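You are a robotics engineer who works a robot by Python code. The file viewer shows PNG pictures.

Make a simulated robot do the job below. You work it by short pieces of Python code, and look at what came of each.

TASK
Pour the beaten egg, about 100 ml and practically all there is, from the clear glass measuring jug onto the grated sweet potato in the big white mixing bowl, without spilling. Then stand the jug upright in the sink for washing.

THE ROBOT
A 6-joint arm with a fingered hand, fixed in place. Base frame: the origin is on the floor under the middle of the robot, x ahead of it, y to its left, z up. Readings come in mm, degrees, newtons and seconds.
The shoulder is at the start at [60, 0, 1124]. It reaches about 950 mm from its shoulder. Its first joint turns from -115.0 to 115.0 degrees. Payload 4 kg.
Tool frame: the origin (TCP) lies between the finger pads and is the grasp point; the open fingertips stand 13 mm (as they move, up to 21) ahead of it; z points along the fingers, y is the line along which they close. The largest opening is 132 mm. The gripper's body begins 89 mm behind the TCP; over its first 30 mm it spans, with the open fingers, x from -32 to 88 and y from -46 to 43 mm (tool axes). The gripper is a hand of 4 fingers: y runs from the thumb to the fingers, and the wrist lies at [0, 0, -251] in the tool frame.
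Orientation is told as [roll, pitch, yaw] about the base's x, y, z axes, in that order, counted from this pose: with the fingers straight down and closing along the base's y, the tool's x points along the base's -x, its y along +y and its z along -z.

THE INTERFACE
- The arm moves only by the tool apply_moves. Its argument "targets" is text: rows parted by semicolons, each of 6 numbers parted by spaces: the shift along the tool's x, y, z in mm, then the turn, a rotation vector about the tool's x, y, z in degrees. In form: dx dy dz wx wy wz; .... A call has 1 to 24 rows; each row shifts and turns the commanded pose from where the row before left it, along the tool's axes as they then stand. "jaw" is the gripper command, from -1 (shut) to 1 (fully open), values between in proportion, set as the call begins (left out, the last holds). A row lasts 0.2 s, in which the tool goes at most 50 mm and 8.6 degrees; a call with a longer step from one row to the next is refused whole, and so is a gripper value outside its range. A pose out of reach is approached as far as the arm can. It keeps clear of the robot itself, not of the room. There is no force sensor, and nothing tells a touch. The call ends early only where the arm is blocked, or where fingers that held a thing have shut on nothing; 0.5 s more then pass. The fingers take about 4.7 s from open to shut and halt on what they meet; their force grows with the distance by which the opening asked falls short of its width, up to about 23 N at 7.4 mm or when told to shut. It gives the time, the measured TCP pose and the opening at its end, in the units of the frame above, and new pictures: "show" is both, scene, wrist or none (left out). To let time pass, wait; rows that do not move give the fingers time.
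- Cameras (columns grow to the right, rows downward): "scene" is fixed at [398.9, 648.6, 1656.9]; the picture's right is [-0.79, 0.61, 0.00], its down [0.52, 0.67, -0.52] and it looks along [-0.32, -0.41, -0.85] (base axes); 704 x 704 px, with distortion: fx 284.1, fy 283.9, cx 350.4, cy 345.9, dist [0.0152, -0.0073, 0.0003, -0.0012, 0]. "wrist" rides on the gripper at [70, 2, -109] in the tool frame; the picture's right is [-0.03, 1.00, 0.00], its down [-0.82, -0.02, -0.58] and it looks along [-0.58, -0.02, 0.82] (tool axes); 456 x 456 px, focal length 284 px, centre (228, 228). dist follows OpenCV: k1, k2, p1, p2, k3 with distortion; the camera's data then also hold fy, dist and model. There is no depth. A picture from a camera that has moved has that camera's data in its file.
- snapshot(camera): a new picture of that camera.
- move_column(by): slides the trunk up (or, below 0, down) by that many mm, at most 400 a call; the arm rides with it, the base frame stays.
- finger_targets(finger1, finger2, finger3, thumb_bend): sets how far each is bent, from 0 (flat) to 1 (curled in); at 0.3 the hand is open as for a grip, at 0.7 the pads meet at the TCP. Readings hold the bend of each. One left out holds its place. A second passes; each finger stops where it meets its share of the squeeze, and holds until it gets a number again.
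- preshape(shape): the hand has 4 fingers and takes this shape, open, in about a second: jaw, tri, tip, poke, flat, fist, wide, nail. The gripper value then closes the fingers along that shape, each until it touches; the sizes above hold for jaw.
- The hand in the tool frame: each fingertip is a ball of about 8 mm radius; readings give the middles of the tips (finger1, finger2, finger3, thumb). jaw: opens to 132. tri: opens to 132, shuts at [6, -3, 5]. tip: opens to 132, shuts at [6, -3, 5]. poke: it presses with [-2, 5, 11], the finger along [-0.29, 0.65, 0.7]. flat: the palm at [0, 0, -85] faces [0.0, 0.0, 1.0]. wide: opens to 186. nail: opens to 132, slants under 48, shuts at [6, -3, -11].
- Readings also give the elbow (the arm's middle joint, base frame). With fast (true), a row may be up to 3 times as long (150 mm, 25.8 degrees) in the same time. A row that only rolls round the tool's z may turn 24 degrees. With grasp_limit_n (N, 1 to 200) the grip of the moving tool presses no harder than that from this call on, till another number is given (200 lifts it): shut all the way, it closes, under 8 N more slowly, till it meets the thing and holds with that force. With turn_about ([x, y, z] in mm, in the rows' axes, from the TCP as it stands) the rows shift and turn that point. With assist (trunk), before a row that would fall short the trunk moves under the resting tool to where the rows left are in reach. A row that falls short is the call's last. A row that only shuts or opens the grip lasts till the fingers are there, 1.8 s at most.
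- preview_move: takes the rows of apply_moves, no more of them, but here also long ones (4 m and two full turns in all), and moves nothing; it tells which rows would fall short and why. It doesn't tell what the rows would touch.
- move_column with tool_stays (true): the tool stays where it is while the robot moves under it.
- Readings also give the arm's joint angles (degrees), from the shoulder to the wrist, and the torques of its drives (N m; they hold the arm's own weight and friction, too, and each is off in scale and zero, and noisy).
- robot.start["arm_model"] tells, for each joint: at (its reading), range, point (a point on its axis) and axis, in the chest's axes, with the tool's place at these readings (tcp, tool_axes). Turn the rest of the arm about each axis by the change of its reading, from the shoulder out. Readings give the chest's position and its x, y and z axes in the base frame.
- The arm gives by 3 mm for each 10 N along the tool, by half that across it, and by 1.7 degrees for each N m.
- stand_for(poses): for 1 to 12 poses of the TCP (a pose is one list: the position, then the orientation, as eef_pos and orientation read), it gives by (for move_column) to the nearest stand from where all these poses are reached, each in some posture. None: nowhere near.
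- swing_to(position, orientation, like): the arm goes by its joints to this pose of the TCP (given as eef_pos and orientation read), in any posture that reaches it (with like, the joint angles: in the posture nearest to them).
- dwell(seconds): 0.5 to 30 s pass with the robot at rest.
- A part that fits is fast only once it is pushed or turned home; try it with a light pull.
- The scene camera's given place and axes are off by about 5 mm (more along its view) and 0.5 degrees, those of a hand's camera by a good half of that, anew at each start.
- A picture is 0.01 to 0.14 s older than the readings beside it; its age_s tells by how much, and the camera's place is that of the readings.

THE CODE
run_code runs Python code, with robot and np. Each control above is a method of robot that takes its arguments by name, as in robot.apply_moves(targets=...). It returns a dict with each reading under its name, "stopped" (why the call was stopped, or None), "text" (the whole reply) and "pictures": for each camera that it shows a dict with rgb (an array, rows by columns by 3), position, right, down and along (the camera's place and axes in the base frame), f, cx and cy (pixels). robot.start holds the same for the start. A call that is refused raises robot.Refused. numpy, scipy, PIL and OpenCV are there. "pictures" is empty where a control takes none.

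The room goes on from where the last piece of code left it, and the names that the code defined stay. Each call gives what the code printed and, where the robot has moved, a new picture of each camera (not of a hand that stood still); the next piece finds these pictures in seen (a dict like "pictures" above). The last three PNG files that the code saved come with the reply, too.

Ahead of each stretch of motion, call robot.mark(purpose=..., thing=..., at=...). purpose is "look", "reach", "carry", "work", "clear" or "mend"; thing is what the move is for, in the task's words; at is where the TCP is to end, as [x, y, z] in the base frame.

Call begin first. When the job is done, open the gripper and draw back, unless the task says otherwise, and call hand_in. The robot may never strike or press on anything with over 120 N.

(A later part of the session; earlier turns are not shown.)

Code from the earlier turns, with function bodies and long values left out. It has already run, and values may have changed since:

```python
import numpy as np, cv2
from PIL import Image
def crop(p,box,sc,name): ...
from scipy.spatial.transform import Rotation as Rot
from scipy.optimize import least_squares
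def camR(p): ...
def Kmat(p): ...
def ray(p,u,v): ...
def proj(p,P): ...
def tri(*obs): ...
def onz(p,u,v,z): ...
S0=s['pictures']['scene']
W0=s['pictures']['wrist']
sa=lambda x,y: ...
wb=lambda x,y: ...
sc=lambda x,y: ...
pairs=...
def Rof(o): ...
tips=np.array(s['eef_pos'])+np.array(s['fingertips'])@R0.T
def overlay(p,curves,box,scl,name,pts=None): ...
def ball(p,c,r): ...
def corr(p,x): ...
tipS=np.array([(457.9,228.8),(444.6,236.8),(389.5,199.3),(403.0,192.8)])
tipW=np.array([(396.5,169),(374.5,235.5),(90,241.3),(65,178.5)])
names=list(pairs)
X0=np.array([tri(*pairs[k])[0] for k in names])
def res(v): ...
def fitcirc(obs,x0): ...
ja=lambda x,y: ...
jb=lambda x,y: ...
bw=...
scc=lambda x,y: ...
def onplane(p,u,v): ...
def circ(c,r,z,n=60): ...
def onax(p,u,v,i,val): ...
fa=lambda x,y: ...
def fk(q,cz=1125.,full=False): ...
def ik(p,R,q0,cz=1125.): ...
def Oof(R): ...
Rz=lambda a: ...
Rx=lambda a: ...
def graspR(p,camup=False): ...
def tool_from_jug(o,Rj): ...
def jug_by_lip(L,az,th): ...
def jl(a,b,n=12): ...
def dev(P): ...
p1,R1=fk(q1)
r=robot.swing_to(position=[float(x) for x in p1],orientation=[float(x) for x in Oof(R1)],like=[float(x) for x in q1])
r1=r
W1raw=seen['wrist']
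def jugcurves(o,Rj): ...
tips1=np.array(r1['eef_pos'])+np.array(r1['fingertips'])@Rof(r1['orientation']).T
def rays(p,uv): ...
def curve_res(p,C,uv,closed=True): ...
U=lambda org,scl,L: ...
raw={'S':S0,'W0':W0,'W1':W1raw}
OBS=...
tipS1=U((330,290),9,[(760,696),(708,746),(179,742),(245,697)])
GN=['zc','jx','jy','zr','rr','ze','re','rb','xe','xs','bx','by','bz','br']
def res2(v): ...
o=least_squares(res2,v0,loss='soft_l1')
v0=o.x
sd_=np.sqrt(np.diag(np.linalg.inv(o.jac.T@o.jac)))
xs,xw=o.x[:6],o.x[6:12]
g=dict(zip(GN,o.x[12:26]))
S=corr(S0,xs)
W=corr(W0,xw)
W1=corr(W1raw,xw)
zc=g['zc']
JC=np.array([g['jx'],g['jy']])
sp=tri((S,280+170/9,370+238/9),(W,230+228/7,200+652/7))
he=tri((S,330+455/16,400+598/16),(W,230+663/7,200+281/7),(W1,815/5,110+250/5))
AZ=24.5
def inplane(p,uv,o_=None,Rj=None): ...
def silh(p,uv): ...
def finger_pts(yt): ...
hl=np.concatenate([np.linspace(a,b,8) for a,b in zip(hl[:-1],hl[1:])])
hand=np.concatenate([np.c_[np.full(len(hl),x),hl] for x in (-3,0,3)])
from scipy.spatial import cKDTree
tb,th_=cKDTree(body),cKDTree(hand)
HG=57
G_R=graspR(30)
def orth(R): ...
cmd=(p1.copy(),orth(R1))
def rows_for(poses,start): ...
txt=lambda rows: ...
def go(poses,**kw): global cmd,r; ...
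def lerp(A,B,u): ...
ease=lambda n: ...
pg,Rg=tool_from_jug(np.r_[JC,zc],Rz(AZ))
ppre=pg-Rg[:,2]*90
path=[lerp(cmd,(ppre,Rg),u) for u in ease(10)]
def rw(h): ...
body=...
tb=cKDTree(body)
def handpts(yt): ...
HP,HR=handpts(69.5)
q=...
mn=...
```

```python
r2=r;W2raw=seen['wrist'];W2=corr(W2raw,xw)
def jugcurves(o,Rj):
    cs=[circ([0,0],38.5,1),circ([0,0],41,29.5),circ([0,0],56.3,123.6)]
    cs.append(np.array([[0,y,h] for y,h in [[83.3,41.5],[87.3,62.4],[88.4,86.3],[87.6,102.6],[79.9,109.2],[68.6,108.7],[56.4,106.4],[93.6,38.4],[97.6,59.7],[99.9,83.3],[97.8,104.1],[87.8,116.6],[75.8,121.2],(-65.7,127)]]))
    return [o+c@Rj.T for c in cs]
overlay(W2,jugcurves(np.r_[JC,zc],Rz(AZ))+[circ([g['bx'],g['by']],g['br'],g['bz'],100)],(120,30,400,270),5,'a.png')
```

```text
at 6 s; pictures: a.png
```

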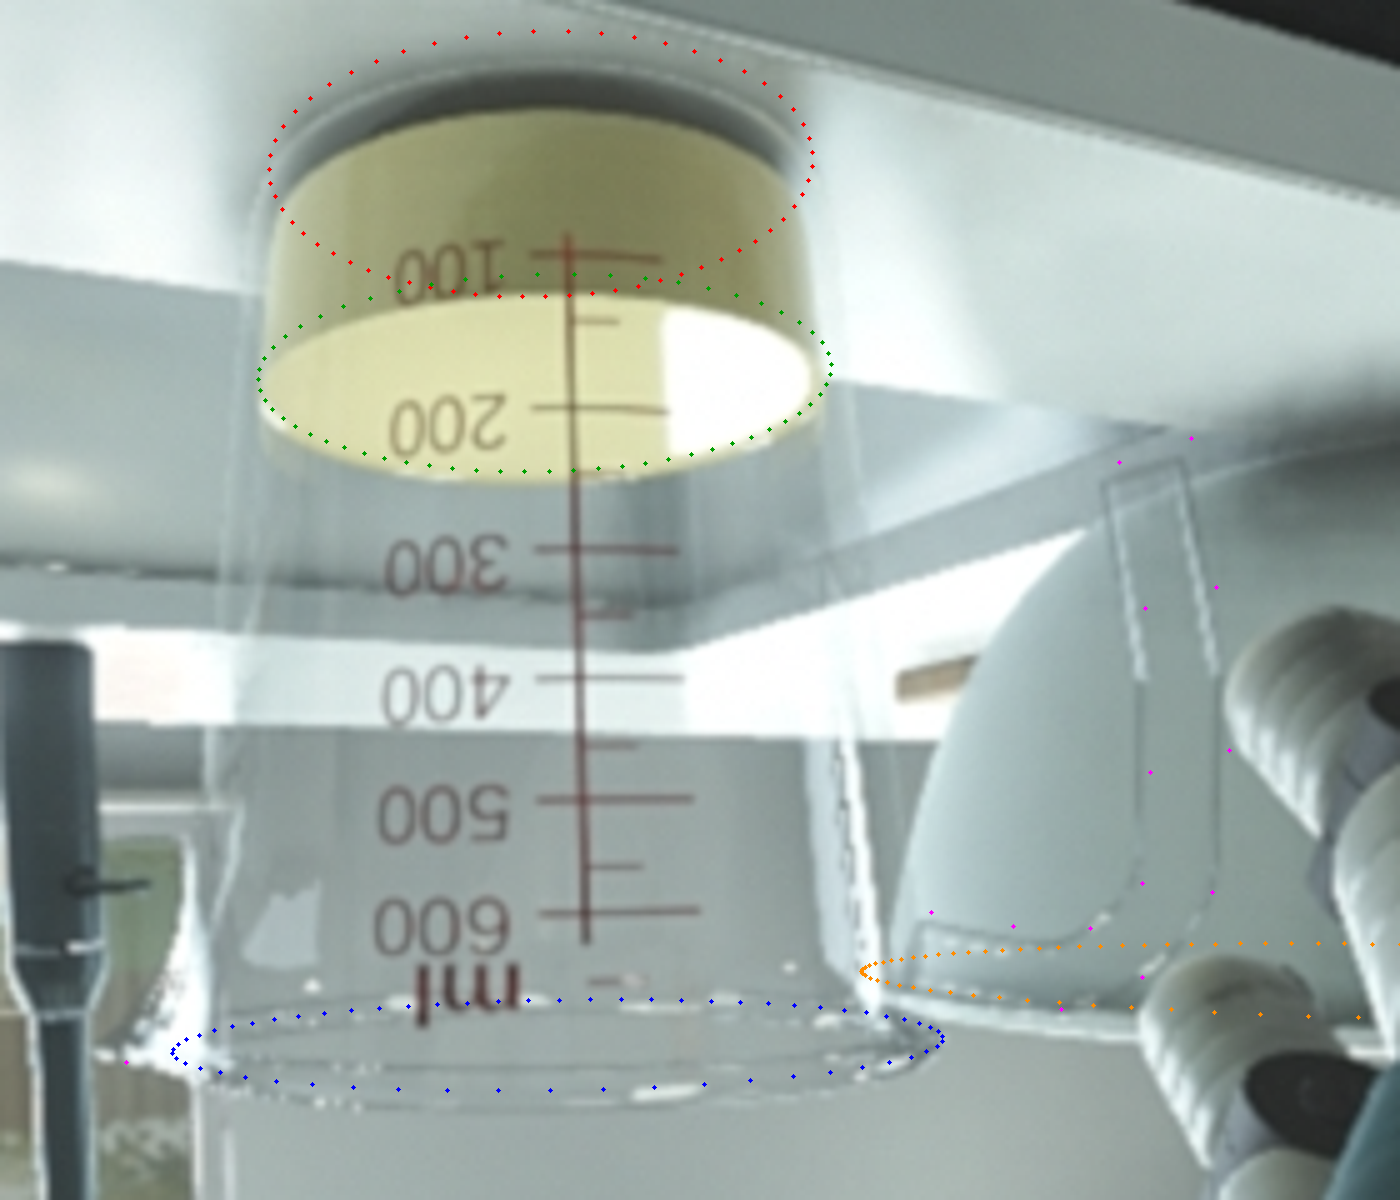

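```python
raw['W2']=W2raw
u2=lambda L:U((120,30),5,L)
OBS=[o_ for o_ in OBS if o_[1]!='W2']+[
('egg','W2',u2([(260,385),(310,332),(400,303),(540,291),(680,299),(780,330),(822,372),(790,432),(680,474),(540,487),(400,477),(300,442)]),0.6),
('rim','W2',u2([(935,1050),(880,1077),(740,1098),(540,1110),(350,1106),(230,1090)]),1.0),
('base','W2',u2([(545,62),(440,73),(350,108),(650,70),(740,103)]),1.0),
('edge','W2',u2([(600,8),(1000,108),(1390,203)]),0.6),
('sinkedge','W2',u2([(10,262),(220,290),(870,384),(1100,418)]),0.6),
('bowl','W2',u2([(950,1022),(1100,1038)]),1.0)]
o=least_squares(res2,v0,loss='soft_l1');v0=o.x
sd_=np.sqrt(np.diag(np.linalg.inv(o.jac.T@o.jac)))
xs,xw=o.x[:6],o.x[6:12];g=dict(zip(GN,o.x[12:26]))
print(xs.round(2),xw.round(2),o.cost,len(o.fun))
print({k:(round(float(g[k]),1),round(float(sd_[12+i]),1)) for i,k in enumerate(GN)})
for k,P in zip(names,o.x[26:].reshape(-1,3)): print(k,P.round(1))
S=corr(S0,xs);W=corr(W0,xw);W1=corr(W1raw,xw);W2=corr(W2raw,xw);zc=g['zc'];JC=np.array([g['jx'],g['jy']])
sp=tri((S,280+170/9,370+238/9),(W,230+228/7,200+652/7),(W2,*u2([(105,1054)])[0]));print('spout',sp,np.degrees(np.arctan2(*(sp[0][:2]-JC)[::-1])),np.linalg.norm(sp[0][:2]-JC))
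he=tri((S,330+455/16,400+598/16),(W,230+663/7,200+281/7),(W1,815/5,110+250/5),(W2,*u2([(1143,472)])[0]));print('handle end',he,np.degrees(np.arctan2(*(he[0][:2]-JC)[::-1])),np.linalg.norm(he[0][:2]-JC))
print('inner',inplane(W2,u2([(1104,485),(1140,680),(1138,850),(1100,920),(1040,938),(925,922)])).tolist())
print('wallL',silh(W2,u2([(245,300),(228,480),(208,740)])).tolist(),'wallR',silh(W2,u2([(835,300),(862,500),(895,740)])).tolist())
overlay(W2,jugcurves(np.r_[JC,zc],Rz(AZ))+[circ([g['bx'],g['by']],g['br'],g['bz'],100)],(120,30,400,270),5,'a.png')
```

```text
[ 1.85  1.28  7.58 -0.43 -0.64  0.15] [ 0.38  1.09 -2.79 -0.36  0.49  0.19] 68.96654254618343 217
{'zc': (913.1, 0.7), 'jx': (304.0, 0.9), 'jy': (447.9, 0.7), 'zr': (1033.6, 0.5), 'rr': (56.0, 0.5), 'ze': (940.5, 0.5), 're': (40.6, 0.3), 'rb': (38.7, 0.6), 'xe': (258.0, 0.9), 'xs': (348.5, 1.6), 'bx': (376.9, 1.2), 'by': (722.4, 1.4), 'bz': (1041.1, 1.2), 'br': (134.4, 0.6)}
stick near [589.3 133.1 916.6]
stick far [796.5 144.  917.9]
sink near right [355.  178.1 913.1]
sink far right [678.2 178.5 913.1]
sink far left [677.9 671.7 913.1]
floor far right [667.1 181.1 726.1]
floor far left [668.7 671.4 724.1]
groove1 [390.5 172.9 913.2]
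groove4 [585.7 172.8 913.1]
groove5 [649.  172.1 913.1]
spout (array([ 334.2,  389. , 1035.5]), [array([-0.1,  0.4]), array([-1.4, -0.5]), array([3.2, 1.4])]) -62.87915909945981 66.21914444950038
handle end (array([268.6, 528.3, 950.5]), [array([-0.2, -0. ]), array([-0.3,  0.2]), array([0.3, 0.7]), array([ 2. , -1.2])]) 113.78147563674561 87.81850769887795
inner [[80.4, 40.2], [86.1, 67.9], [86.3, 92.5], [81.0, 102.7], [72.3, 105.2], [55.4, 102.6]]
wallL [[41.8, 15.1], [44.9, 39.6], [48.7, 75.4]] wallR [[41.2, 16.4], [45.0, 43.8], [49.6, 76.9]]
at 6 s; pictures: a.png
```

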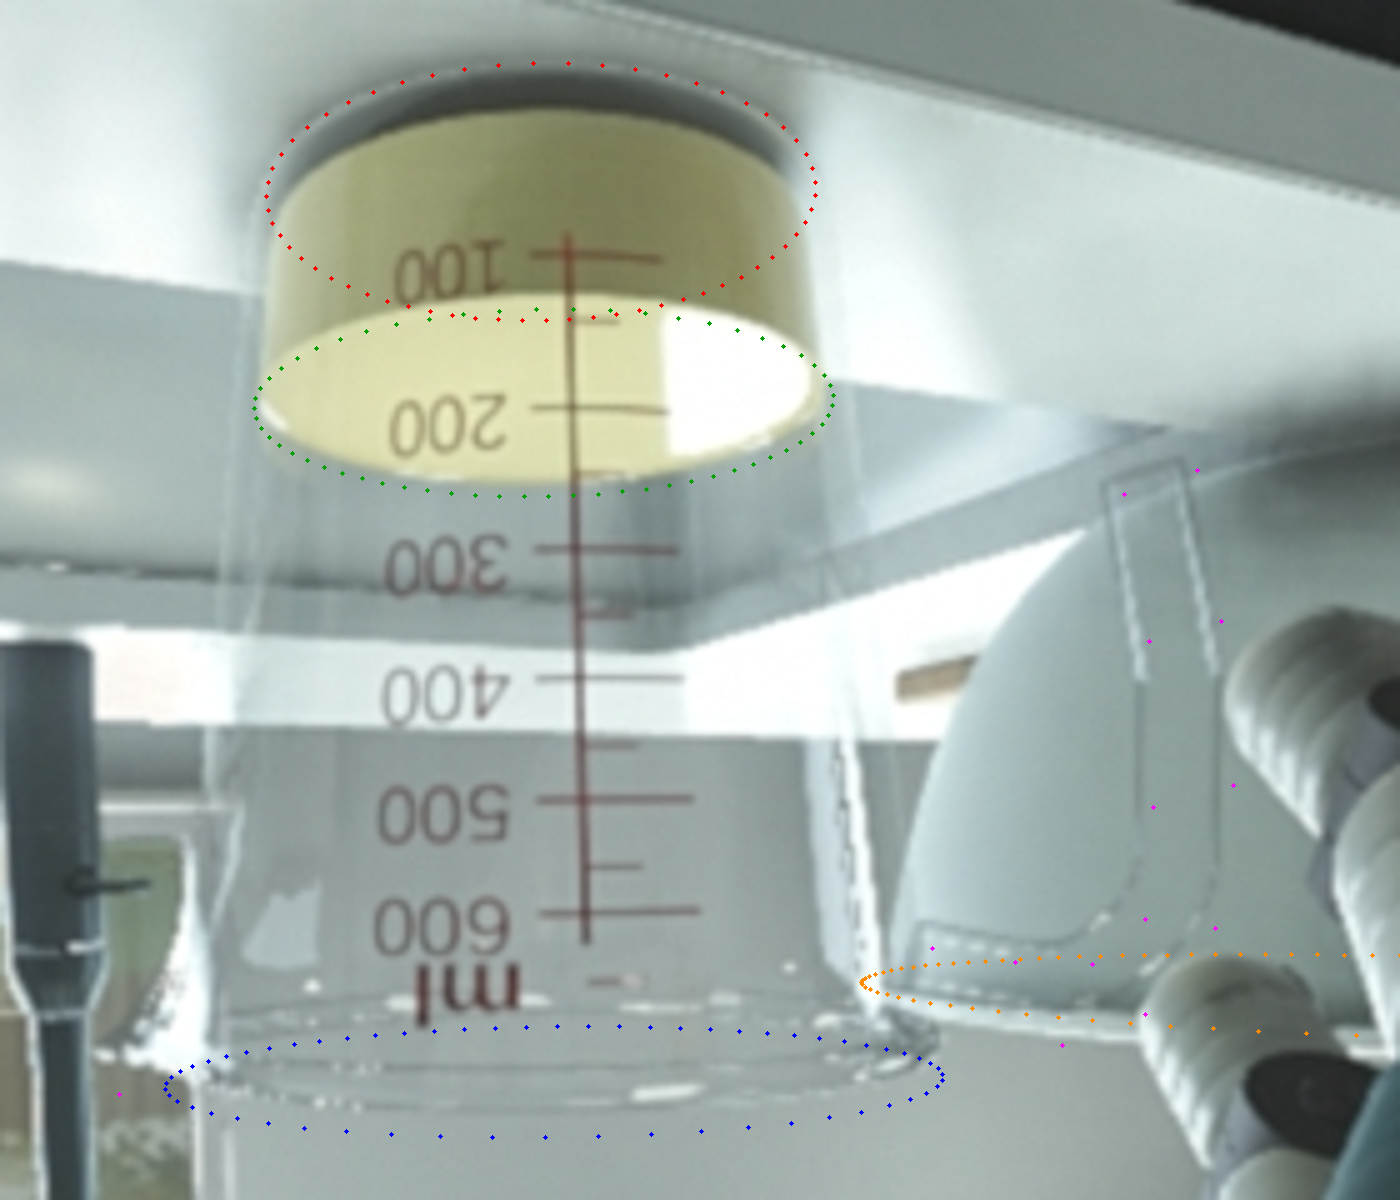

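```python
JC=np.array([304.8,447.9]);zc=912.
pg,Rg=tool_from_jug(np.r_[JC,zc],Rz(AZ))
robot.mark(purpose='reach',thing='clear glass measuring jug',at=[float(x) for x in pg.round(1)])
go([lerp(cmd,(pg+[1.2,0.4,0.3],Rg),u) for u in ease(7)],show='both')
crop(r['pictures']['scene'],(280,350,390,460),8,'a.png')
```

```text
max step 19.4 0.0 7
t: 7.9
eef_pos: [304.2, 446.2, 971.7]
orientation: [-0.4, -59.9, 24.8]
gripper_width: 123.4
shape: jaw
bend: [0.33, 0.33, 0.33, 0.33]
fingertips: [[18.6, 68.9, 6.2], [-17.9, 68.5, 5.9], [-18.1, -68.3, 6.1], [18.8, -69.6, 4.8]]
joint angles: [-82.6, 41.5, 0.0, 131.4, 62.2, -56.4, -97.5]
joint torques: [-0.24, -15.1, -1.27, -2.51, -0.24, -0.91, -0.04]
elbow: [98.0, 285.5, 1392.3]
joints allow a turn about the tool's z of: [270.0, -70.0]
trunk travel left (down, up): [-831.0, 159.0]
chest position: [-0.5, -0.1, 1125.0]
chest axes: [[1.0, 0.0, 0.0], [0.0, 1.0, 0.0001], [0.0, -0.0001, 1.0]]
stopped None err [ 1.4 -0.7  0.4] [-0.22  0.01 -0.05]
at 8 s; pictures: scene, wrist, a.png
```

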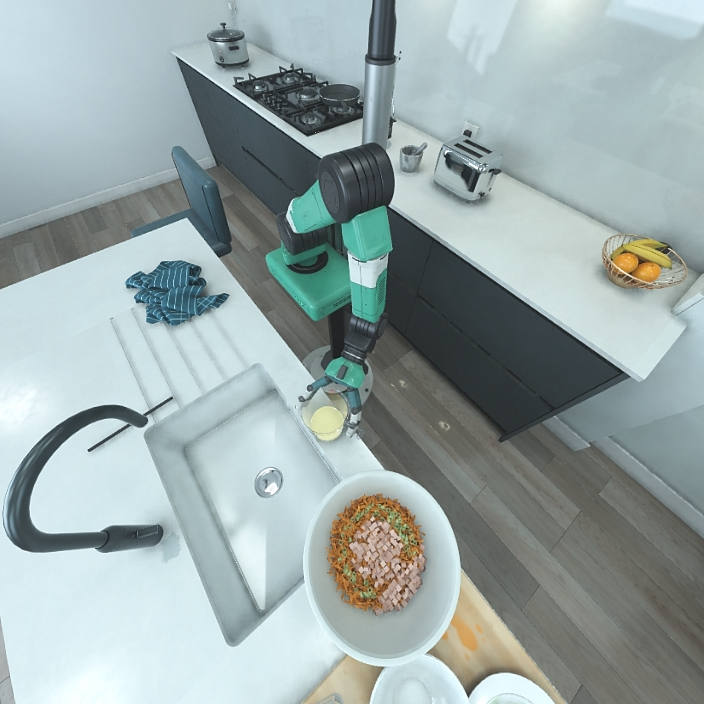

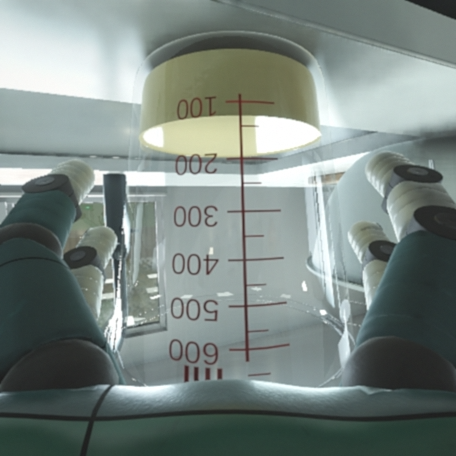

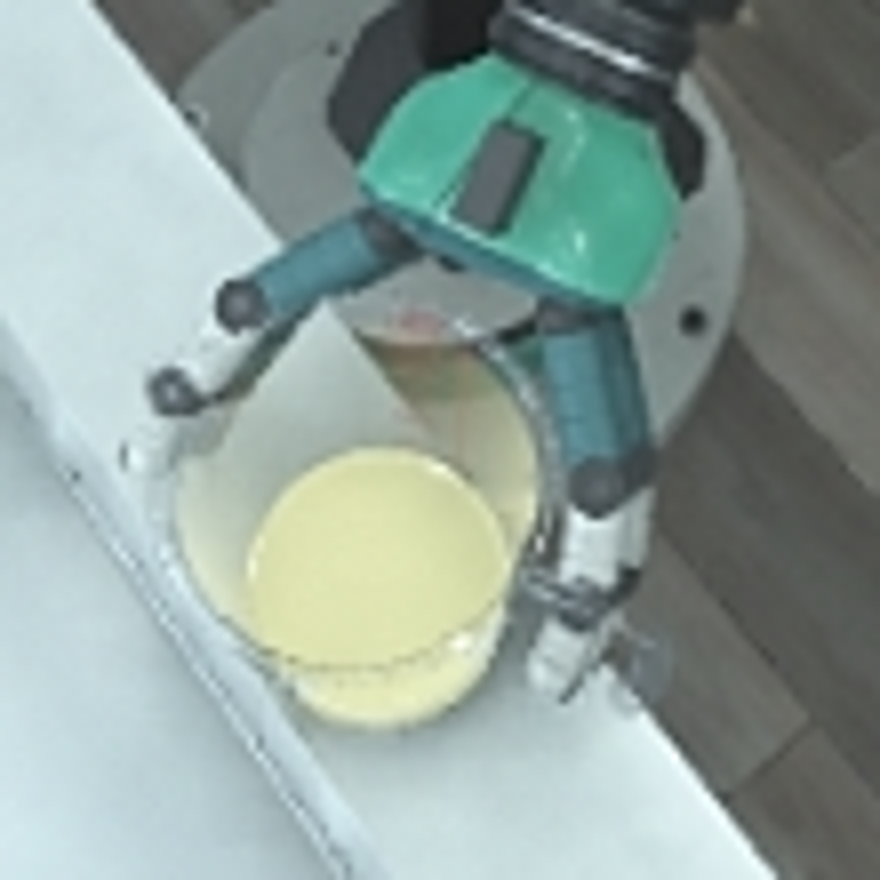

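```python
r3=r;W3raw=r['pictures']['wrist']
go([cmd],jaw=-1,show='both')
r4=r;W4raw=r['pictures']['wrist']
crop(r['pictures']['scene'],(280,350,390,460),8,'a.png')
```

```text
max step 0.0 0.0 1
t: 10.6
eef_pos: [303.8, 446.3, 971.7]
orientation: [0.1, -60.0, 24.4]
gripper_width: 86.6
shape: jaw
bend: [0.45, 0.43, 0.42, 0.45]
fingertips: [[18.5, 50.4, 4.8], [-17.6, 53.7, 6.4], [-18.1, -54.0, 4.4], [18.4, -49.8, 5.2]]
joint angles: [-82.7, 41.5, 0.0, 131.6, 62.0, -56.5, -97.1]
joint torques: [-0.53, -15.82, -1.39, -2.49, -0.04, -1.53, -0.02]
elbow: [98.0, 285.5, 1392.3]
joints allow a turn about the tool's z of: [270.0, -70.0]
trunk travel left (down, up): [-831.0, 159.0]
chest position: [-0.4, 0.2, 1124.9]
chest axes: [[1.0, 0.0, -0.0001], [0.0, 1.0, -0.0002], [0.0001, 0.0002, 1.0]]
stopped None err [ 1.  -0.6  0.4] [ 0.05  0.02 -0.01]
at 11 s; pictures: scene, wrist, a.png
```

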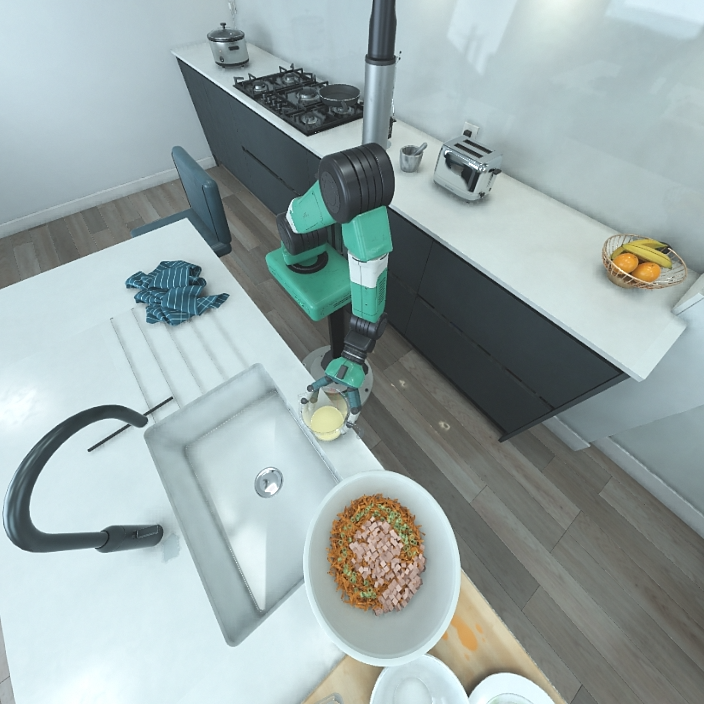

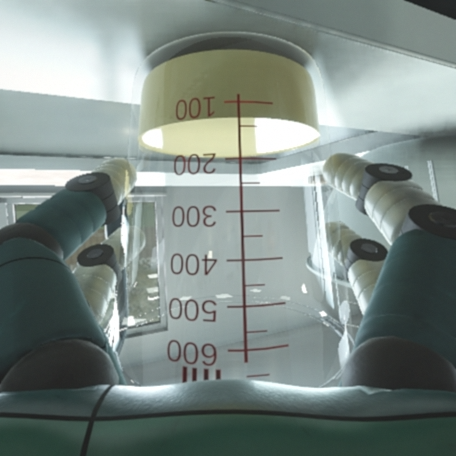

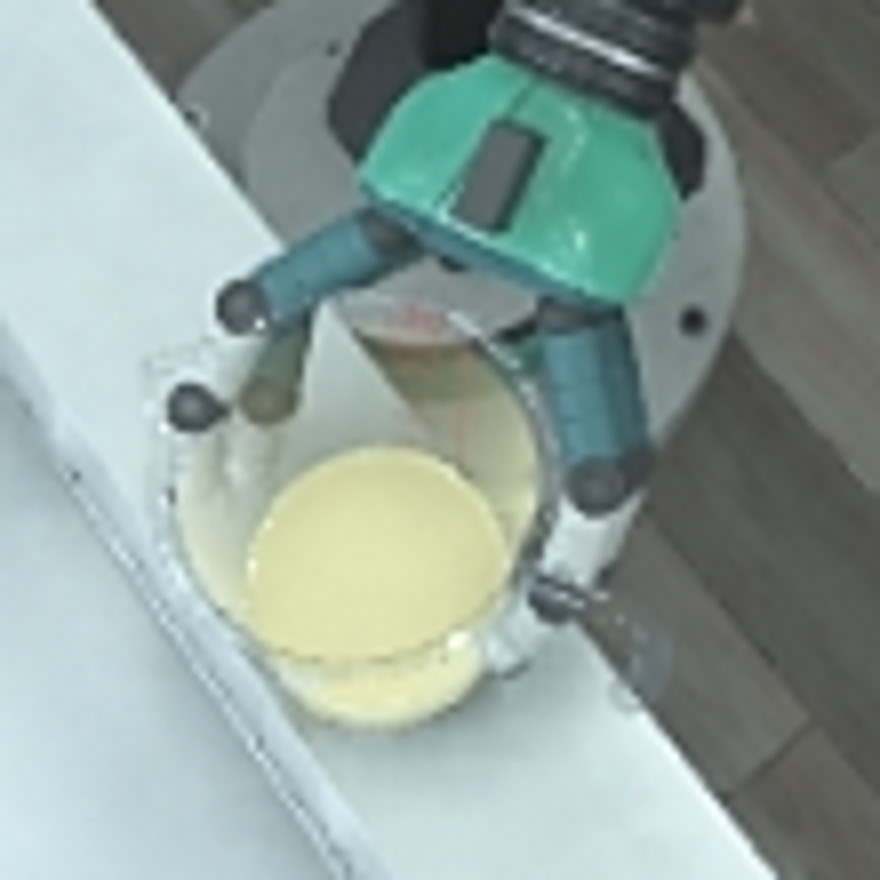

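```python
BC=np.array([378.,723.5]);BZ=1042.;BR=135.5
food=U((100,330),3,[(830,495),(900,525),(955,590),(975,680),(962,770),(900,838),(830,845),(750,820),(700,740),(685,660),(705,575),(760,512)])
for z in (950,965,980,995):
    P=np.array([onz(S,*q,z)[:2] for q in food]);o=least_squares(lambda v:np.linalg.norm(P-v[:2],axis=1)-v[2],[400,800,90]);print(z,o.x.round(1))
# top view of the food
gx,gy=np.meshgrid(np.arange(-150,150,0.5),np.arange(-150,150,0.5),indexing='ij')
P=np.c_[BC[0]-gx.ravel(),BC[1]-gy.ravel(),np.full(gx.size,970)];q=proj(S,P).reshape(600,600,2).astype(np.float32)-0.5
im=cv2.remap(np.asarray(S['rgb']).astype(np.uint8),q[...,0],q[...,1],cv2.INTER_CUBIC);cv2.circle(im,(300,300),4,(0,0,255),-1);cv2.circle(im,(300,300),100,(0,0,255),1);Image.fromarray(im).save('a.png')
# bowl outer profile from side view
def silhB(p,uv):
    c=p['position']-np.r_[BC,0];d=rays(p,uv);t=-(d[:,:2]@c[:2])/(d[:,:2]**2).sum(1);P=c+d*t[:,None];return np.c_[np.linalg.norm(P[:,:2],axis=1),P[:,2]].round(1)
print(silhB(W2,u2([(1250,460),(1085,530),(1010,610),(950,720),(910,840),(885,960)])).tolist())
X,Y,H=np.meshgrid(np.arange(-54,54,1.)+.5,np.arange(-54,54,1.)+.5,np.arange(6,121,1.)+.5,indexing='ij')
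ins=np.hypot(X,Y)<37.5+(51.5-37.5)*(H-6)/115;Yi,Hi=Y[ins],H[ins]
print('vol',(Hi<28.5).sum()/1000)
for th in range(45,90,5):
    c,s_=np.cos(np.radians(th)),np.sin(np.radians(th));Z=Yi*s_+Hi*c
    print(th,(Z<-51.5*s_+121*c).sum()/1000,(Z<max(-64*s_+121*c,-48*s_+92*c)).sum()/1000)
```

```text
950 [376.5 721.5  96.1]
965 [377.  719.9  94.1]
980 [377.4 718.3  92. ]
995 [377.8 716.7  90. ]
[[31.7, 897.3], [73.8, 912.7], [93.7, 934.2], [110.0, 965.2], [121.0, 999.8], [127.9, 1034.9]]
vol 104.292
45 360.328 283.424
50 304.318 214.758
55 241.126 149.456
60 179.292 93.678
65 123.666 60.726
70 75.902 36.748
75 36.762 17.622
80 8.668 4.028
85 0.0 0.164
at 11 s; pictures: a.png
```

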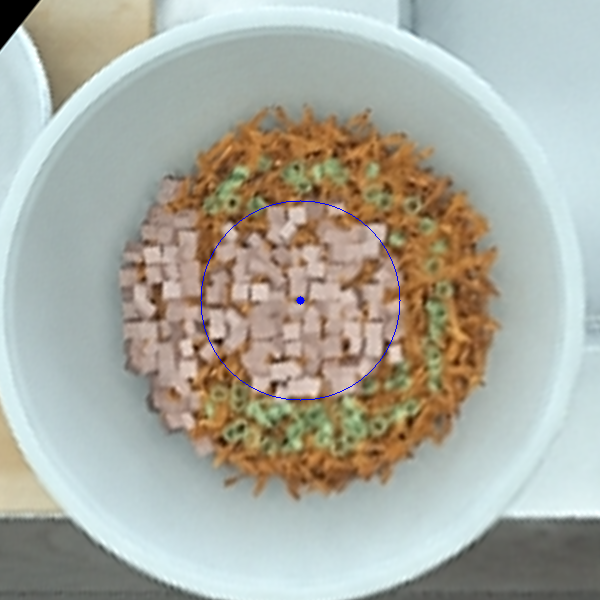

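```python
# jug in the hand, from the measured grasp pose
pm,Rm=np.array(r4['eef_pos']),Rof(r4['orientation'])
G_R=Rz(AZ).T@Rm;G_p=Rz(AZ).T@(pm-np.r_[JC,zc]);LIP=np.array([0,-66,122.]);print(G_p)
def rw(h): return np.interp(h,[0,15,42,76,110,121],[39.5,41.5,45,49,53.5,56])
jugP=np.concatenate([circ([0,0],rw(h),h,48) for h in np.linspace(0,121,14)]+[np.linspace(LIP,[0,-51,92],5)]);jugR=np.zeros(len(jugP))
jugP=np.r_[jugP,np.c_[np.zeros(len(hl)),hl]];jugR=np.r_[jugR,np.full(len(hl),7)]
def handmodel(yt=53):
    J=np.array([[30,-94],[59,-49],[61+(yt-53)*0.45,-16],[yt,5]]);P=np.concatenate([np.linspace(a,b,6) for a,b in zip(J[:-1],J[1:])])
    F=np.concatenate([np.c_[np.full(len(P),x),P*[sg,1]] for x in(18,-18) for sg in(1,-1)]);Rr=[np.full(len(F),11.)]
    box=lambda a,b,n=5:np.array(np.meshgrid(*[np.linspace(a[i],b[i],n) for i in range(3)])).reshape(3,-1).T
    B=np.r_[box([-38,-50,-140],[35,50,-85]),box([35,-22,-150],[90,22,-89])];Rr.append(np.zeros(len(B)))
    Wp=np.array([[0,0,z] for z in(-150,-170,-190,-210,-230,-251)]);Rr.append(np.array([40,40,42,48,52,60.]))
    return np.r_[F,B,Wp],np.concatenate(Rr)
HM,HMR=handmodel()
def jug_from_tool(p,R): Rj=R@G_R.T;return p-Rj@G_p,Rj
def allpts(p,R,q=None,cz=1125):
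    o_,Rj=jug_from_tool(p,R);P=np.r_[o_+jugP@Rj.T,p+HM@R.T];Rr=np.r_[jugR,HMR]
    if q is not None:
        pts=fk(q,cz,True)[2];A=np.r_[np.linspace(pts[5],pts[4],6),np.linspace(pts[4],pts[3],3)];P=np.r_[P,A];Rr=np.r_[Rr,np.full(6,55),np.full(3,70)]
    return P,Rr
bowlP=np.concatenate([circ(BC,np.interp(z,[912,934,965,1000,1035,1043],[74,94,110,121,129,136]),z,200) for z in np.linspace(912,1043,25)]+[circ(BC,126,1043,200)]+[circ(BC,r_,985,60) for r_ in range(5,100,10)]);tbowl=cKDTree(bowlP)
for th in (0,30,45,55,65,75,85,95,105,115):
    out=[]
    for z in range(1200,1000,-2):
        P,Rr=allpts(*tool_from_jug(*jug_by_lip(np.r_[BC,z],35,th)));d=tbowl.query(P)[0]-Rr
        if d.min()<15: print(th,z,d.argmin()-len(jugP));break
A=cmd;Bp=tool_from_jug(np.r_[JC+[0,12],zc+135],Rz(AZ))
robot.mark(purpose='carry',thing='measuring jug with the beaten egg',at=[float(x) for x in tool_from_jug(*jug_by_lip(np.r_[BC,1110],35,48))[0].round(1)])
go([(A[0]+(Bp[0]-A[0])*[u,u**3,u],lerp(A,Bp,u)[1]) for u in ease(9)],show='both')
r5=r;W5raw=r['pictures']['wrist']
```

```text
[-1.57347046 -1.04124479 59.7       ]
0 1152 246
30 1132 -700
45 1114 -695
55 1100 -691
65 1084 -689
75 1062 -689
85 1044 94
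95 1042 82
105 1046 77
115 1052 72
max step 23.6 0.0 9
t: 12.8
eef_pos: [304.8, 459.7, 1105.3]
orientation: [-0.1, -60.0, 24.4]
gripper_width: 86.0
shape: jaw
bend: [0.45, 0.43, 0.42, 0.45]
fingertips: [[18.5, 50.4, 4.8], [-17.7, 53.0, 4.8], [-18.1, -54.0, 4.4], [18.4, -49.8, 5.2]]
joint angles: [-82.9, 22.8, 0.0, 126.3, 79.9, -48.6, -125.8]
joint torques: [0.23, -15.35, -1.27, -6.48, -1.09, -1.75, 0.06]
elbow: [84.4, 184.3, 1468.5]
joints allow a turn about the tool's z of: [290.0, -40.0]
trunk travel left (down, up): [-831.0, 159.0]
chest position: [-0.3, 0.3, 1124.9]
chest axes: [[1.0, 0.0, -0.0002], [0.0, 1.0, -0.0003], [0.0002, 0.0003, 1.0]]
stopped None err [ 1.   1.4 -1.4] [-0.09 -0.04 -0.17]
at 13 s; pictures: scene, wrist
```

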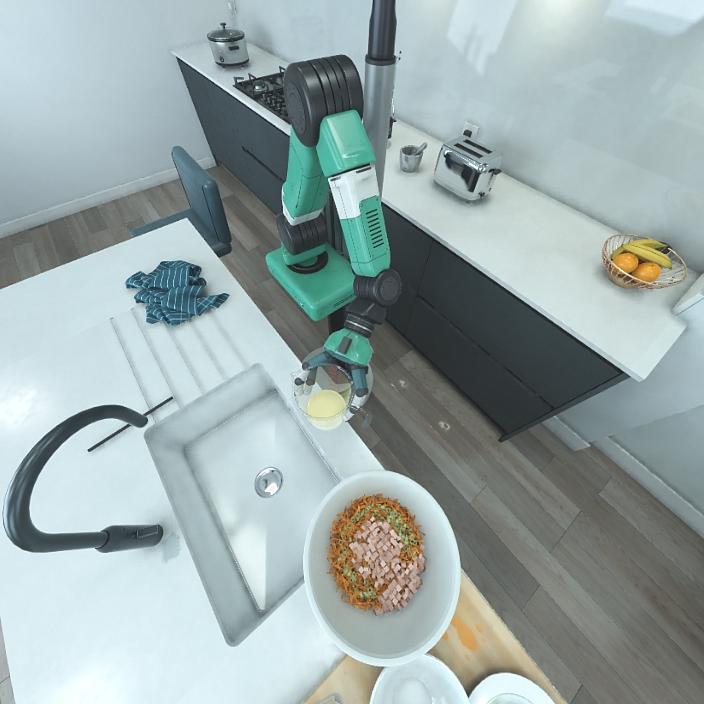

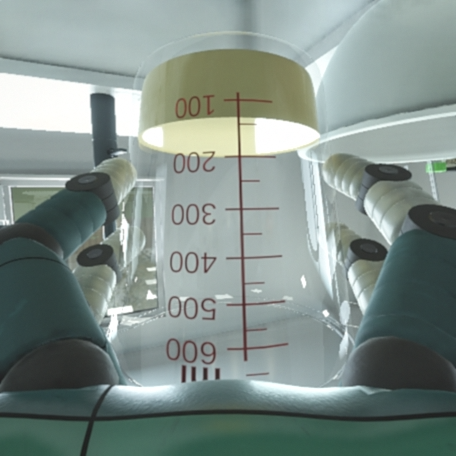

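```python
o_,Rj=jug_from_tool(*cmd);L0=o_+Rj@LIP;print(L0)
AZP=35.;sdir=Rz(AZP)@[0,-1,0]
def lipz(th): return np.interp(th,[45,55,65,75,85,95,105,120],[1121,1106,1090,1072,1060,1056,1056,1060])
def lipxy(th): return BC+sdir[:2]*np.interp(th,[45,80,120],[0,4,12])
def pourpose(th): return tool_from_jug(*jug_by_lip(np.r_[lipxy(th),lipz(th)],AZP,th))
L1=np.r_[lipxy(45),lipz(45)]
carry=[]
for u in ease(14):
    L=L0+(L1-L0)*u+[0,0,30*4*u*(1-u)];th=45*u**1.7
    carry.append(tool_from_jug(*jug_by_lip(L,AZ+(AZP-AZ)*u,th)))
ths1=[46,48,51,54,56,58,60,62,64,66,68,70,72,74,76,78,80,82.5,85,88,92,97,103,108]
def check(path,q,tree,cz=1125):
    for p,R in path:
        q,e=ik(p,R,q,cz);P,Rr=allpts(p,R,q,cz);d=tree.query(P)[0]-Rr
        print(p.round(),q.round(),round(e,1),'clear',d.min().round(),d.argmin()-len(jugP))
    return q
q=check(carry,r['joint angles'],tbowl);print()
qend=check([pourpose(t) for t in (50,55,60,65,70,75,80,85,90,100,110,120)],q,tbowl)
print(robot.preview_move(targets=txt(rows_for(carry+[pourpose(t) for t in range(53,120,8)],cmd)))['text'])
```

```text
[ 332.16975402  399.84255612 1169.        ]
[ 304.  462. 1108.] [ -83.   23.    0.  126.   80.  -48. -126.] 0.0 clear 79.0 -1
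[ 305.  474. 1110.] [ -83.   24.    0.  123.   81.  -48. -128.] 0.0 clear 72.0 -1
[ 307.  494. 1114.] [ -82.   25.    0.  120.   82.  -47. -130.] 0.0 clear 63.0 -719
[ 309.  521. 1119.] [ -82.   26.    0.  115.   83.  -45. -132.] 0.0 clear 39.0 -719
[ 311.  553. 1124.] [ -82.   29.    0.  110.   84.  -43. -133.] 0.0 clear 23.0 -722
[ 313.  590. 1128.] [ -81.   31.    0.  104.   84.  -40. -133.] 0.0 clear 21.0 -683
[ 315.  629. 1130.] [ -81.   35.    0.   97.   84.  -37. -132.] 0.0 clear 20.0 -689
[ 317.  667. 1131.] [ -80.   38.    0.   91.   83.  -33. -129.] 0.0 clear 28.0 -696
[ 318.  704. 1131.] [ -79.   42.    0.   84.   81.  -30. -124.] 0.0 clear 38.0 -699
[ 320.  735. 1129.] [ -79.   45.    0.   79.   78.  -26. -118.] 0.0 clear 39.0 -699
[ 322.  762. 1127.] [ -78.   48.    0.   74.   75.  -24. -112.] 0.0 clear 34.0 -698
[ 324.  781. 1125.] [ -77.   51.    0.   70.   71.  -22. -106.] 0.0 clear 28.0 -696
[ 325.  792. 1123.] [ -77.   53.    0.   67.   69.  -20. -102.] 0.0 clear 23.0 -695
[ 325.  796. 1123.] [ -77.   53.    0.   66.   68.  -20. -100.] 0.0 clear 21.0 -694

[ 326.  795. 1123.] [-76.  53.   0.  69.  55. -20. -83.] 0.0 clear 20.0 -686
[ 327.  794. 1123.] [-76.  53.   0.  71.  43. -22. -67.] 0.0 clear 19.0 -688
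[ 328.  792. 1123.] [-75.  53.   0.  73.  33. -25. -54.] 0.0 clear 19.0 -689
[ 330.  789. 1123.] [-75.  53.   0.  75.  26. -28. -42.] 0.0 clear 21.0 -689
[ 332.  786. 1121.] [-74.  53.   0.  77.  20. -32. -33.] 0.0 clear 22.0 -689
[ 335.  783. 1119.] [-73.  54.   0.  79.  16. -36. -25.] 0.0 clear 24.0 -689
[ 337.  779. 1119.] [-73.  54.   0.  80.  13. -40. -18.] 0.0 clear 28.0 -689
[ 341.  774. 1119.] [-72.  55.   0.  82.  11. -44. -12.] 0.0 clear 29.0 94
[ 344.  769. 1123.] [-72.  55.   0.  83.   9. -48.  -6.] 0.0 clear 30.0 82
[ 353.  757. 1131.] [-71.  55.   0.  85.   7. -56.   4.] 0.0 clear 23.0 72
[ 362.  744. 1140.] [-70.  56.   0.  86.   7. -63.  13.] 0.0 clear 17.0 72
[ 371.  730. 1147.] [-69.  57.   0.  87.   8. -69.  22.] 0.0 clear 13.0 72
every row is in reach
fingertips at the last pose, as now bent (base frame): [[368.0, 726.0, 1198.0], [400.0, 713.0, 1187.0], [372.0, 753.0, 1091.0], [341.0, 764.0, 1109.0]]
at 13 s; pictures: scene, wrist
```

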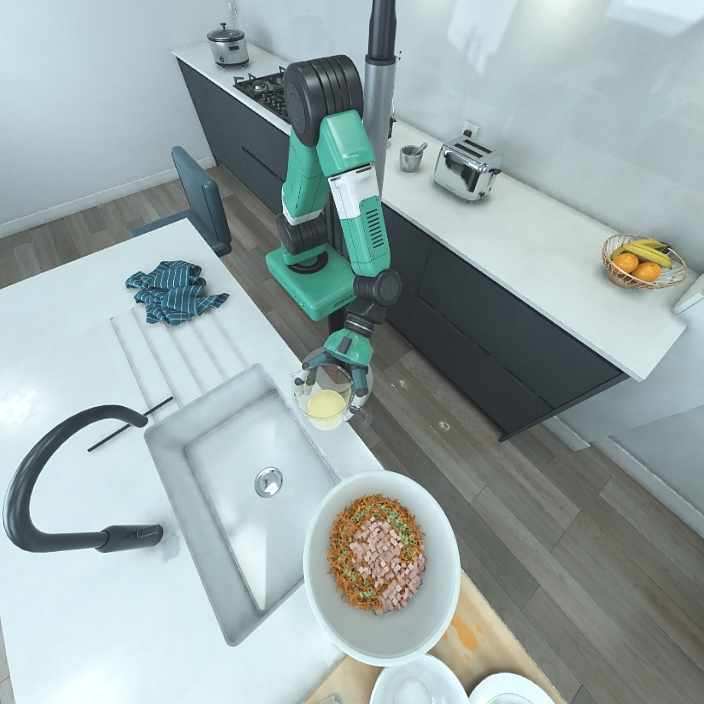

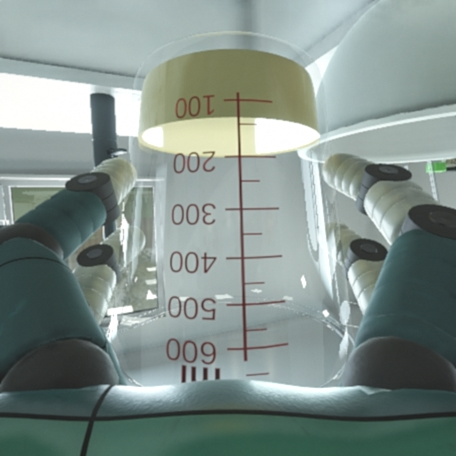

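```python
def lipz(th): return np.interp(th,[45,55,65,75,85,95,105,120],[1121,1106,1090,1072,1059,1056,1059,1068])
carry=[]
for u in ease(16):
    L=L0+(L1-L0)*u+[0,0,32*4*u*(1-u)];th=45*u**1.7
    carry.append(tool_from_jug(*jug_by_lip(L,AZ+(AZP-AZ)*u,th)))
robot.mark(purpose='carry',thing='measuring jug with the beaten egg',at=[float(x) for x in carry[-1][0].round(1)])
go(carry,show='both')
r6=r;W6raw=r['pictures']['wrist']
def jugcurves(o,Rj):
    cs=[circ([0,0],39,1,40),circ([0,0],56,121.5,60),np.r_[np.c_[np.zeros(len(hl)),hl][::3],[LIP]]]
    return [o+c@Rj.T for c in cs]
def look(box=(270,450,480,680),scl=5):
    o_,Rj=jug_from_tool(np.array(r['eef_pos']),Rof(r['orientation']));print('lip',(o_+Rj@LIP).round(1),'base',o_.round(1),'tilt',np.degrees(np.arccos(Rj[2,2])).round(1))
    overlay(corr(r['pictures']['scene'],xs),jugcurves(o_,Rj)+[circ(BC,BR,BZ,60)],box,scl,'a.png')
look()
```

```text
max step 34.1 5.4 16
t: 16.8
eef_pos: [325.1, 797.1, 1122.2]
orientation: [63.4, -37.6, -15.6]
gripper_width: 85.6
shape: jaw
bend: [0.45, 0.43, 0.42, 0.45]
fingertips: [[17.5, 49.2, 4.7], [-17.7, 51.5, 4.7], [-18.1, -54.0, 4.4], [18.8, -50.7, 5.2]]
joint angles: [-76.9, 53.2, 0.0, 66.7, 67.2, -19.8, -99.5]
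joint torques: [-0.81, -27.23, -1.21, -10.37, -0.64, -1.28, 0.03]
elbow: [136.2, 325.8, 1327.2]
joints allow a turn about the tool's z of: [270.0, -70.0]
trunk travel left (down, up): [-831.0, 159.0]
chest position: [-0.6, 1.3, 1125.0]
chest axes: [[1.0, 0.0, -0.0002], [0.0, 1.0, -0.0006], [0.0002, 0.0006, 1.0]]
stopped None err [ 0.   0.8 -0.7] [-0.02  0.13  0.16]
lip [ 378.2  724.4 1120.2] base [ 301.6  833.1 1080.8] tilt 45.1
at 17 s; pictures: scene, wrist, a.png
```

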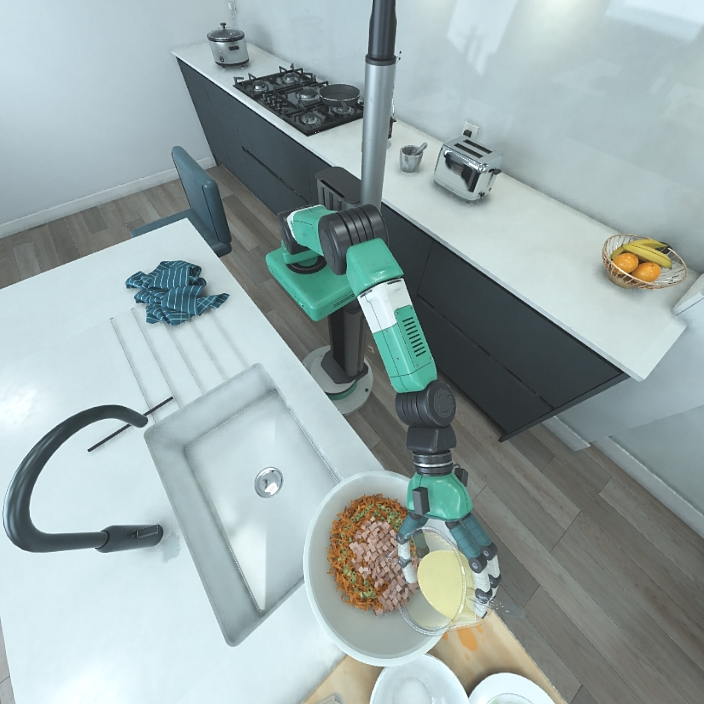

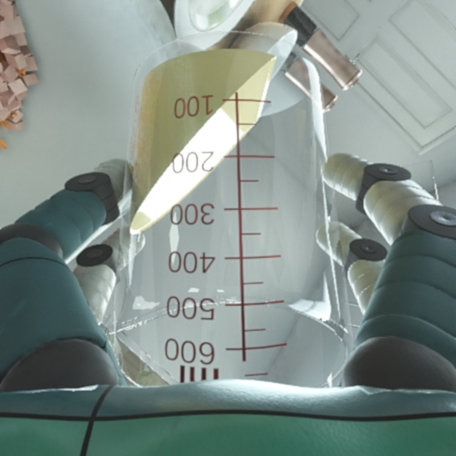

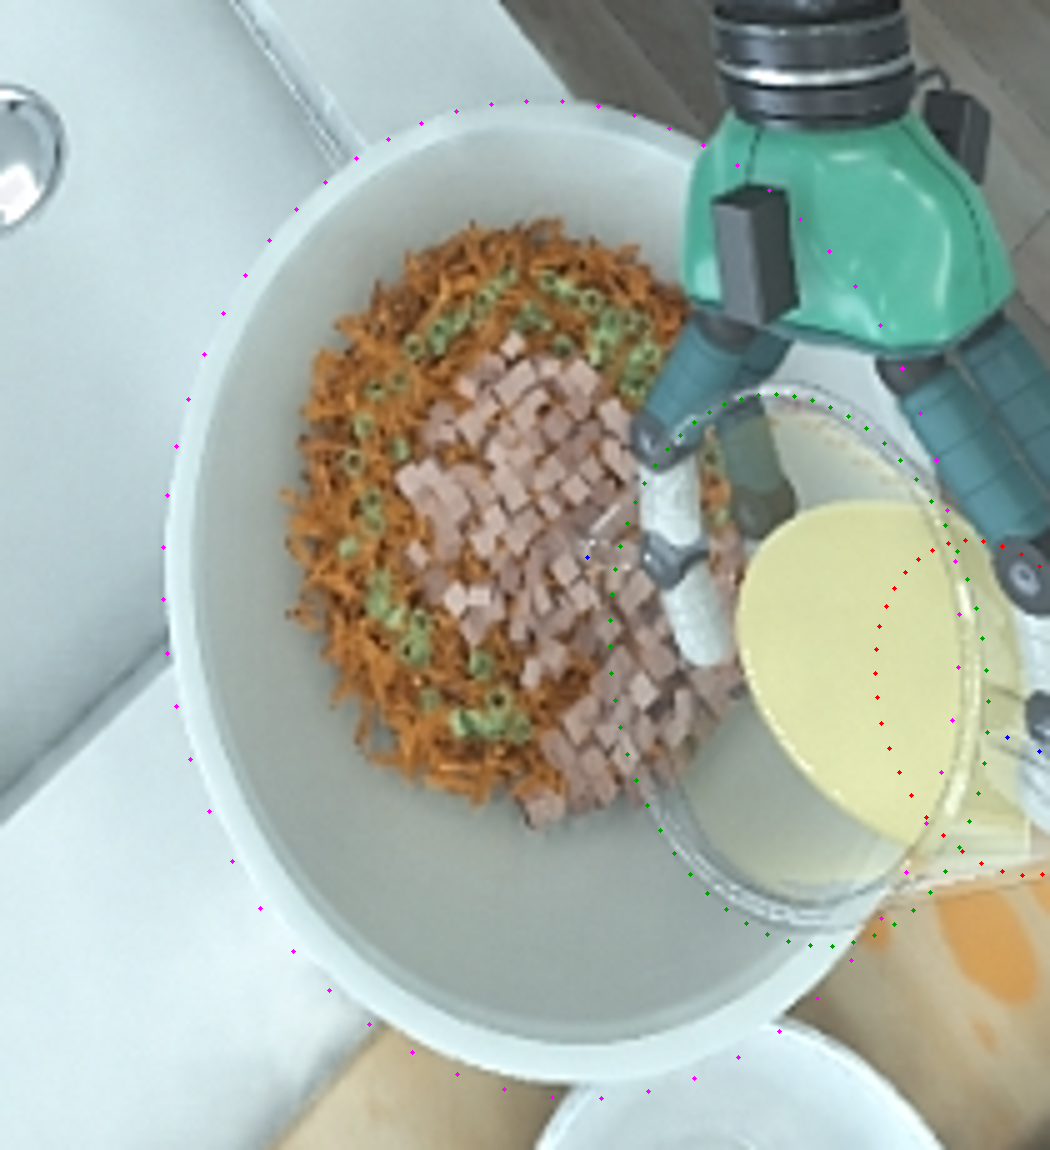

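```python
def lipxy(th): return BC+sdir[:2]*np.interp(th,[45,60,85,120],[0,12,16,24])
ths1=[46,48,50.5,53.5,56,58.5,60.5,62.3,64,65.6,67.2,68.8,70.4,72,73.6,75.2,76.9,78.7,80.6,82.6,84.7,87,89.3,91]
ths2=[93,96.5,100.5,104.5,108,111,112.5,113]
P1=[pourpose(t) for t in ths1];P2=[pourpose(t) for t in ths2]
cl=[(lambda a:(tbowl.query(a[0])[0]-a[1]).min())(allpts(*p)) for p in P1+P2];print(np.round(cl));assert min(cl)>14
robot.mark(purpose='work',thing='pour the beaten egg onto the grated sweet potato in the big white mixing bowl',at=[float(x) for x in P2[-1][0].round(1)])
go(P1,show='both');r7=r
assert r['stopped'] is None
go(P2,show='both');r8=r
crop(r7['pictures']['scene'],(270,450,500,690),4,'a.png');crop(r8['pictures']['scene'],(270,450,500,690),4,'b.png')
Image.fromarray(np.hstack([r7['pictures']['wrist']['rgb'],r8['pictures']['wrist']['rgb']]).astype(np.uint8)).save('c.png')
```

```text
[21. 21. 22. 23. 24. 25. 25. 26. 26. 26. 26. 26. 27. 27. 27. 28. 29. 31.
 31. 30. 29. 29. 29. 29. 27. 24. 23. 21. 20. 19. 19. 19.]
max step 3.6 3.0 24
t: 22.1
eef_pos: [351.5, 758.1, 1121.3]
orientation: [90.4, 1.1, -24.9]
gripper_width: 85.6
shape: jaw
bend: [0.45, 0.43, 0.42, 0.45]
fingertips: [[17.5, 49.2, 4.7], [-18.9, 52.2, 5.5], [-17.8, -54.8, 5.2], [18.8, -50.7, 5.2]]
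joint angles: [-70.7, 54.0, 0.0, 85.2, 7.3, -49.9, -3.8]
joint torques: [-0.35, -24.69, -1.15, -9.11, -0.17, -2.28, 0.02]
elbow: [169.3, 316.0, 1323.5]
joints allow a turn about the tool's z of: [170.0, -160.0]
trunk travel left (down, up): [-831.0, 159.0]
chest position: [-0.6, 1.1, 1125.1]
chest axes: [[1.0, 0.0, -0.0002], [0.0, 1.0, -0.0004], [0.0002, 0.0004, 1.0]]
stopped None err [-0.1 -0.4 -1.9] [-0.03  0.21  0.1 ]
max step 7.7 4.0 8
t: 24.4
eef_pos: [372.0, 730.3, 1147.5]
orientation: [102.0, 19.6, -23.3]
gripper_width: 85.6
shape: jaw
bend: [0.45, 0.43, 0.42, 0.45]
fingertips: [[17.5, 49.2, 4.7], [-18.9, 52.2, 5.5], [-17.6, -54.0, 5.0], [18.8, -50.7, 5.2]]
joint angles: [-68.8, 54.7, 0.0, 89.1, 6.5, -65.4, 16.1]
joint torques: [-0.44, -24.19, -1.58, -8.62, -0.22, -2.21, 0.02]
elbow: [183.3, 319.1, 1318.1]
joints allow a turn about the tool's z of: [150.0, -180.0]
trunk travel left (down, up): [-831.0, 159.0]
chest position: [-0.5, 1.1, 1125.0]
chest axes: [[1.0, 0.0, -0.0003], [0.0, 1.0, -0.0004], [0.0003, 0.0004, 1.0]]
stopped None err [ 0.8 -0.1 -0.4] [-0.09 -0.21 -0.41]
at 24 s; pictures: scene, wrist, a.png, b.png, c.png
```

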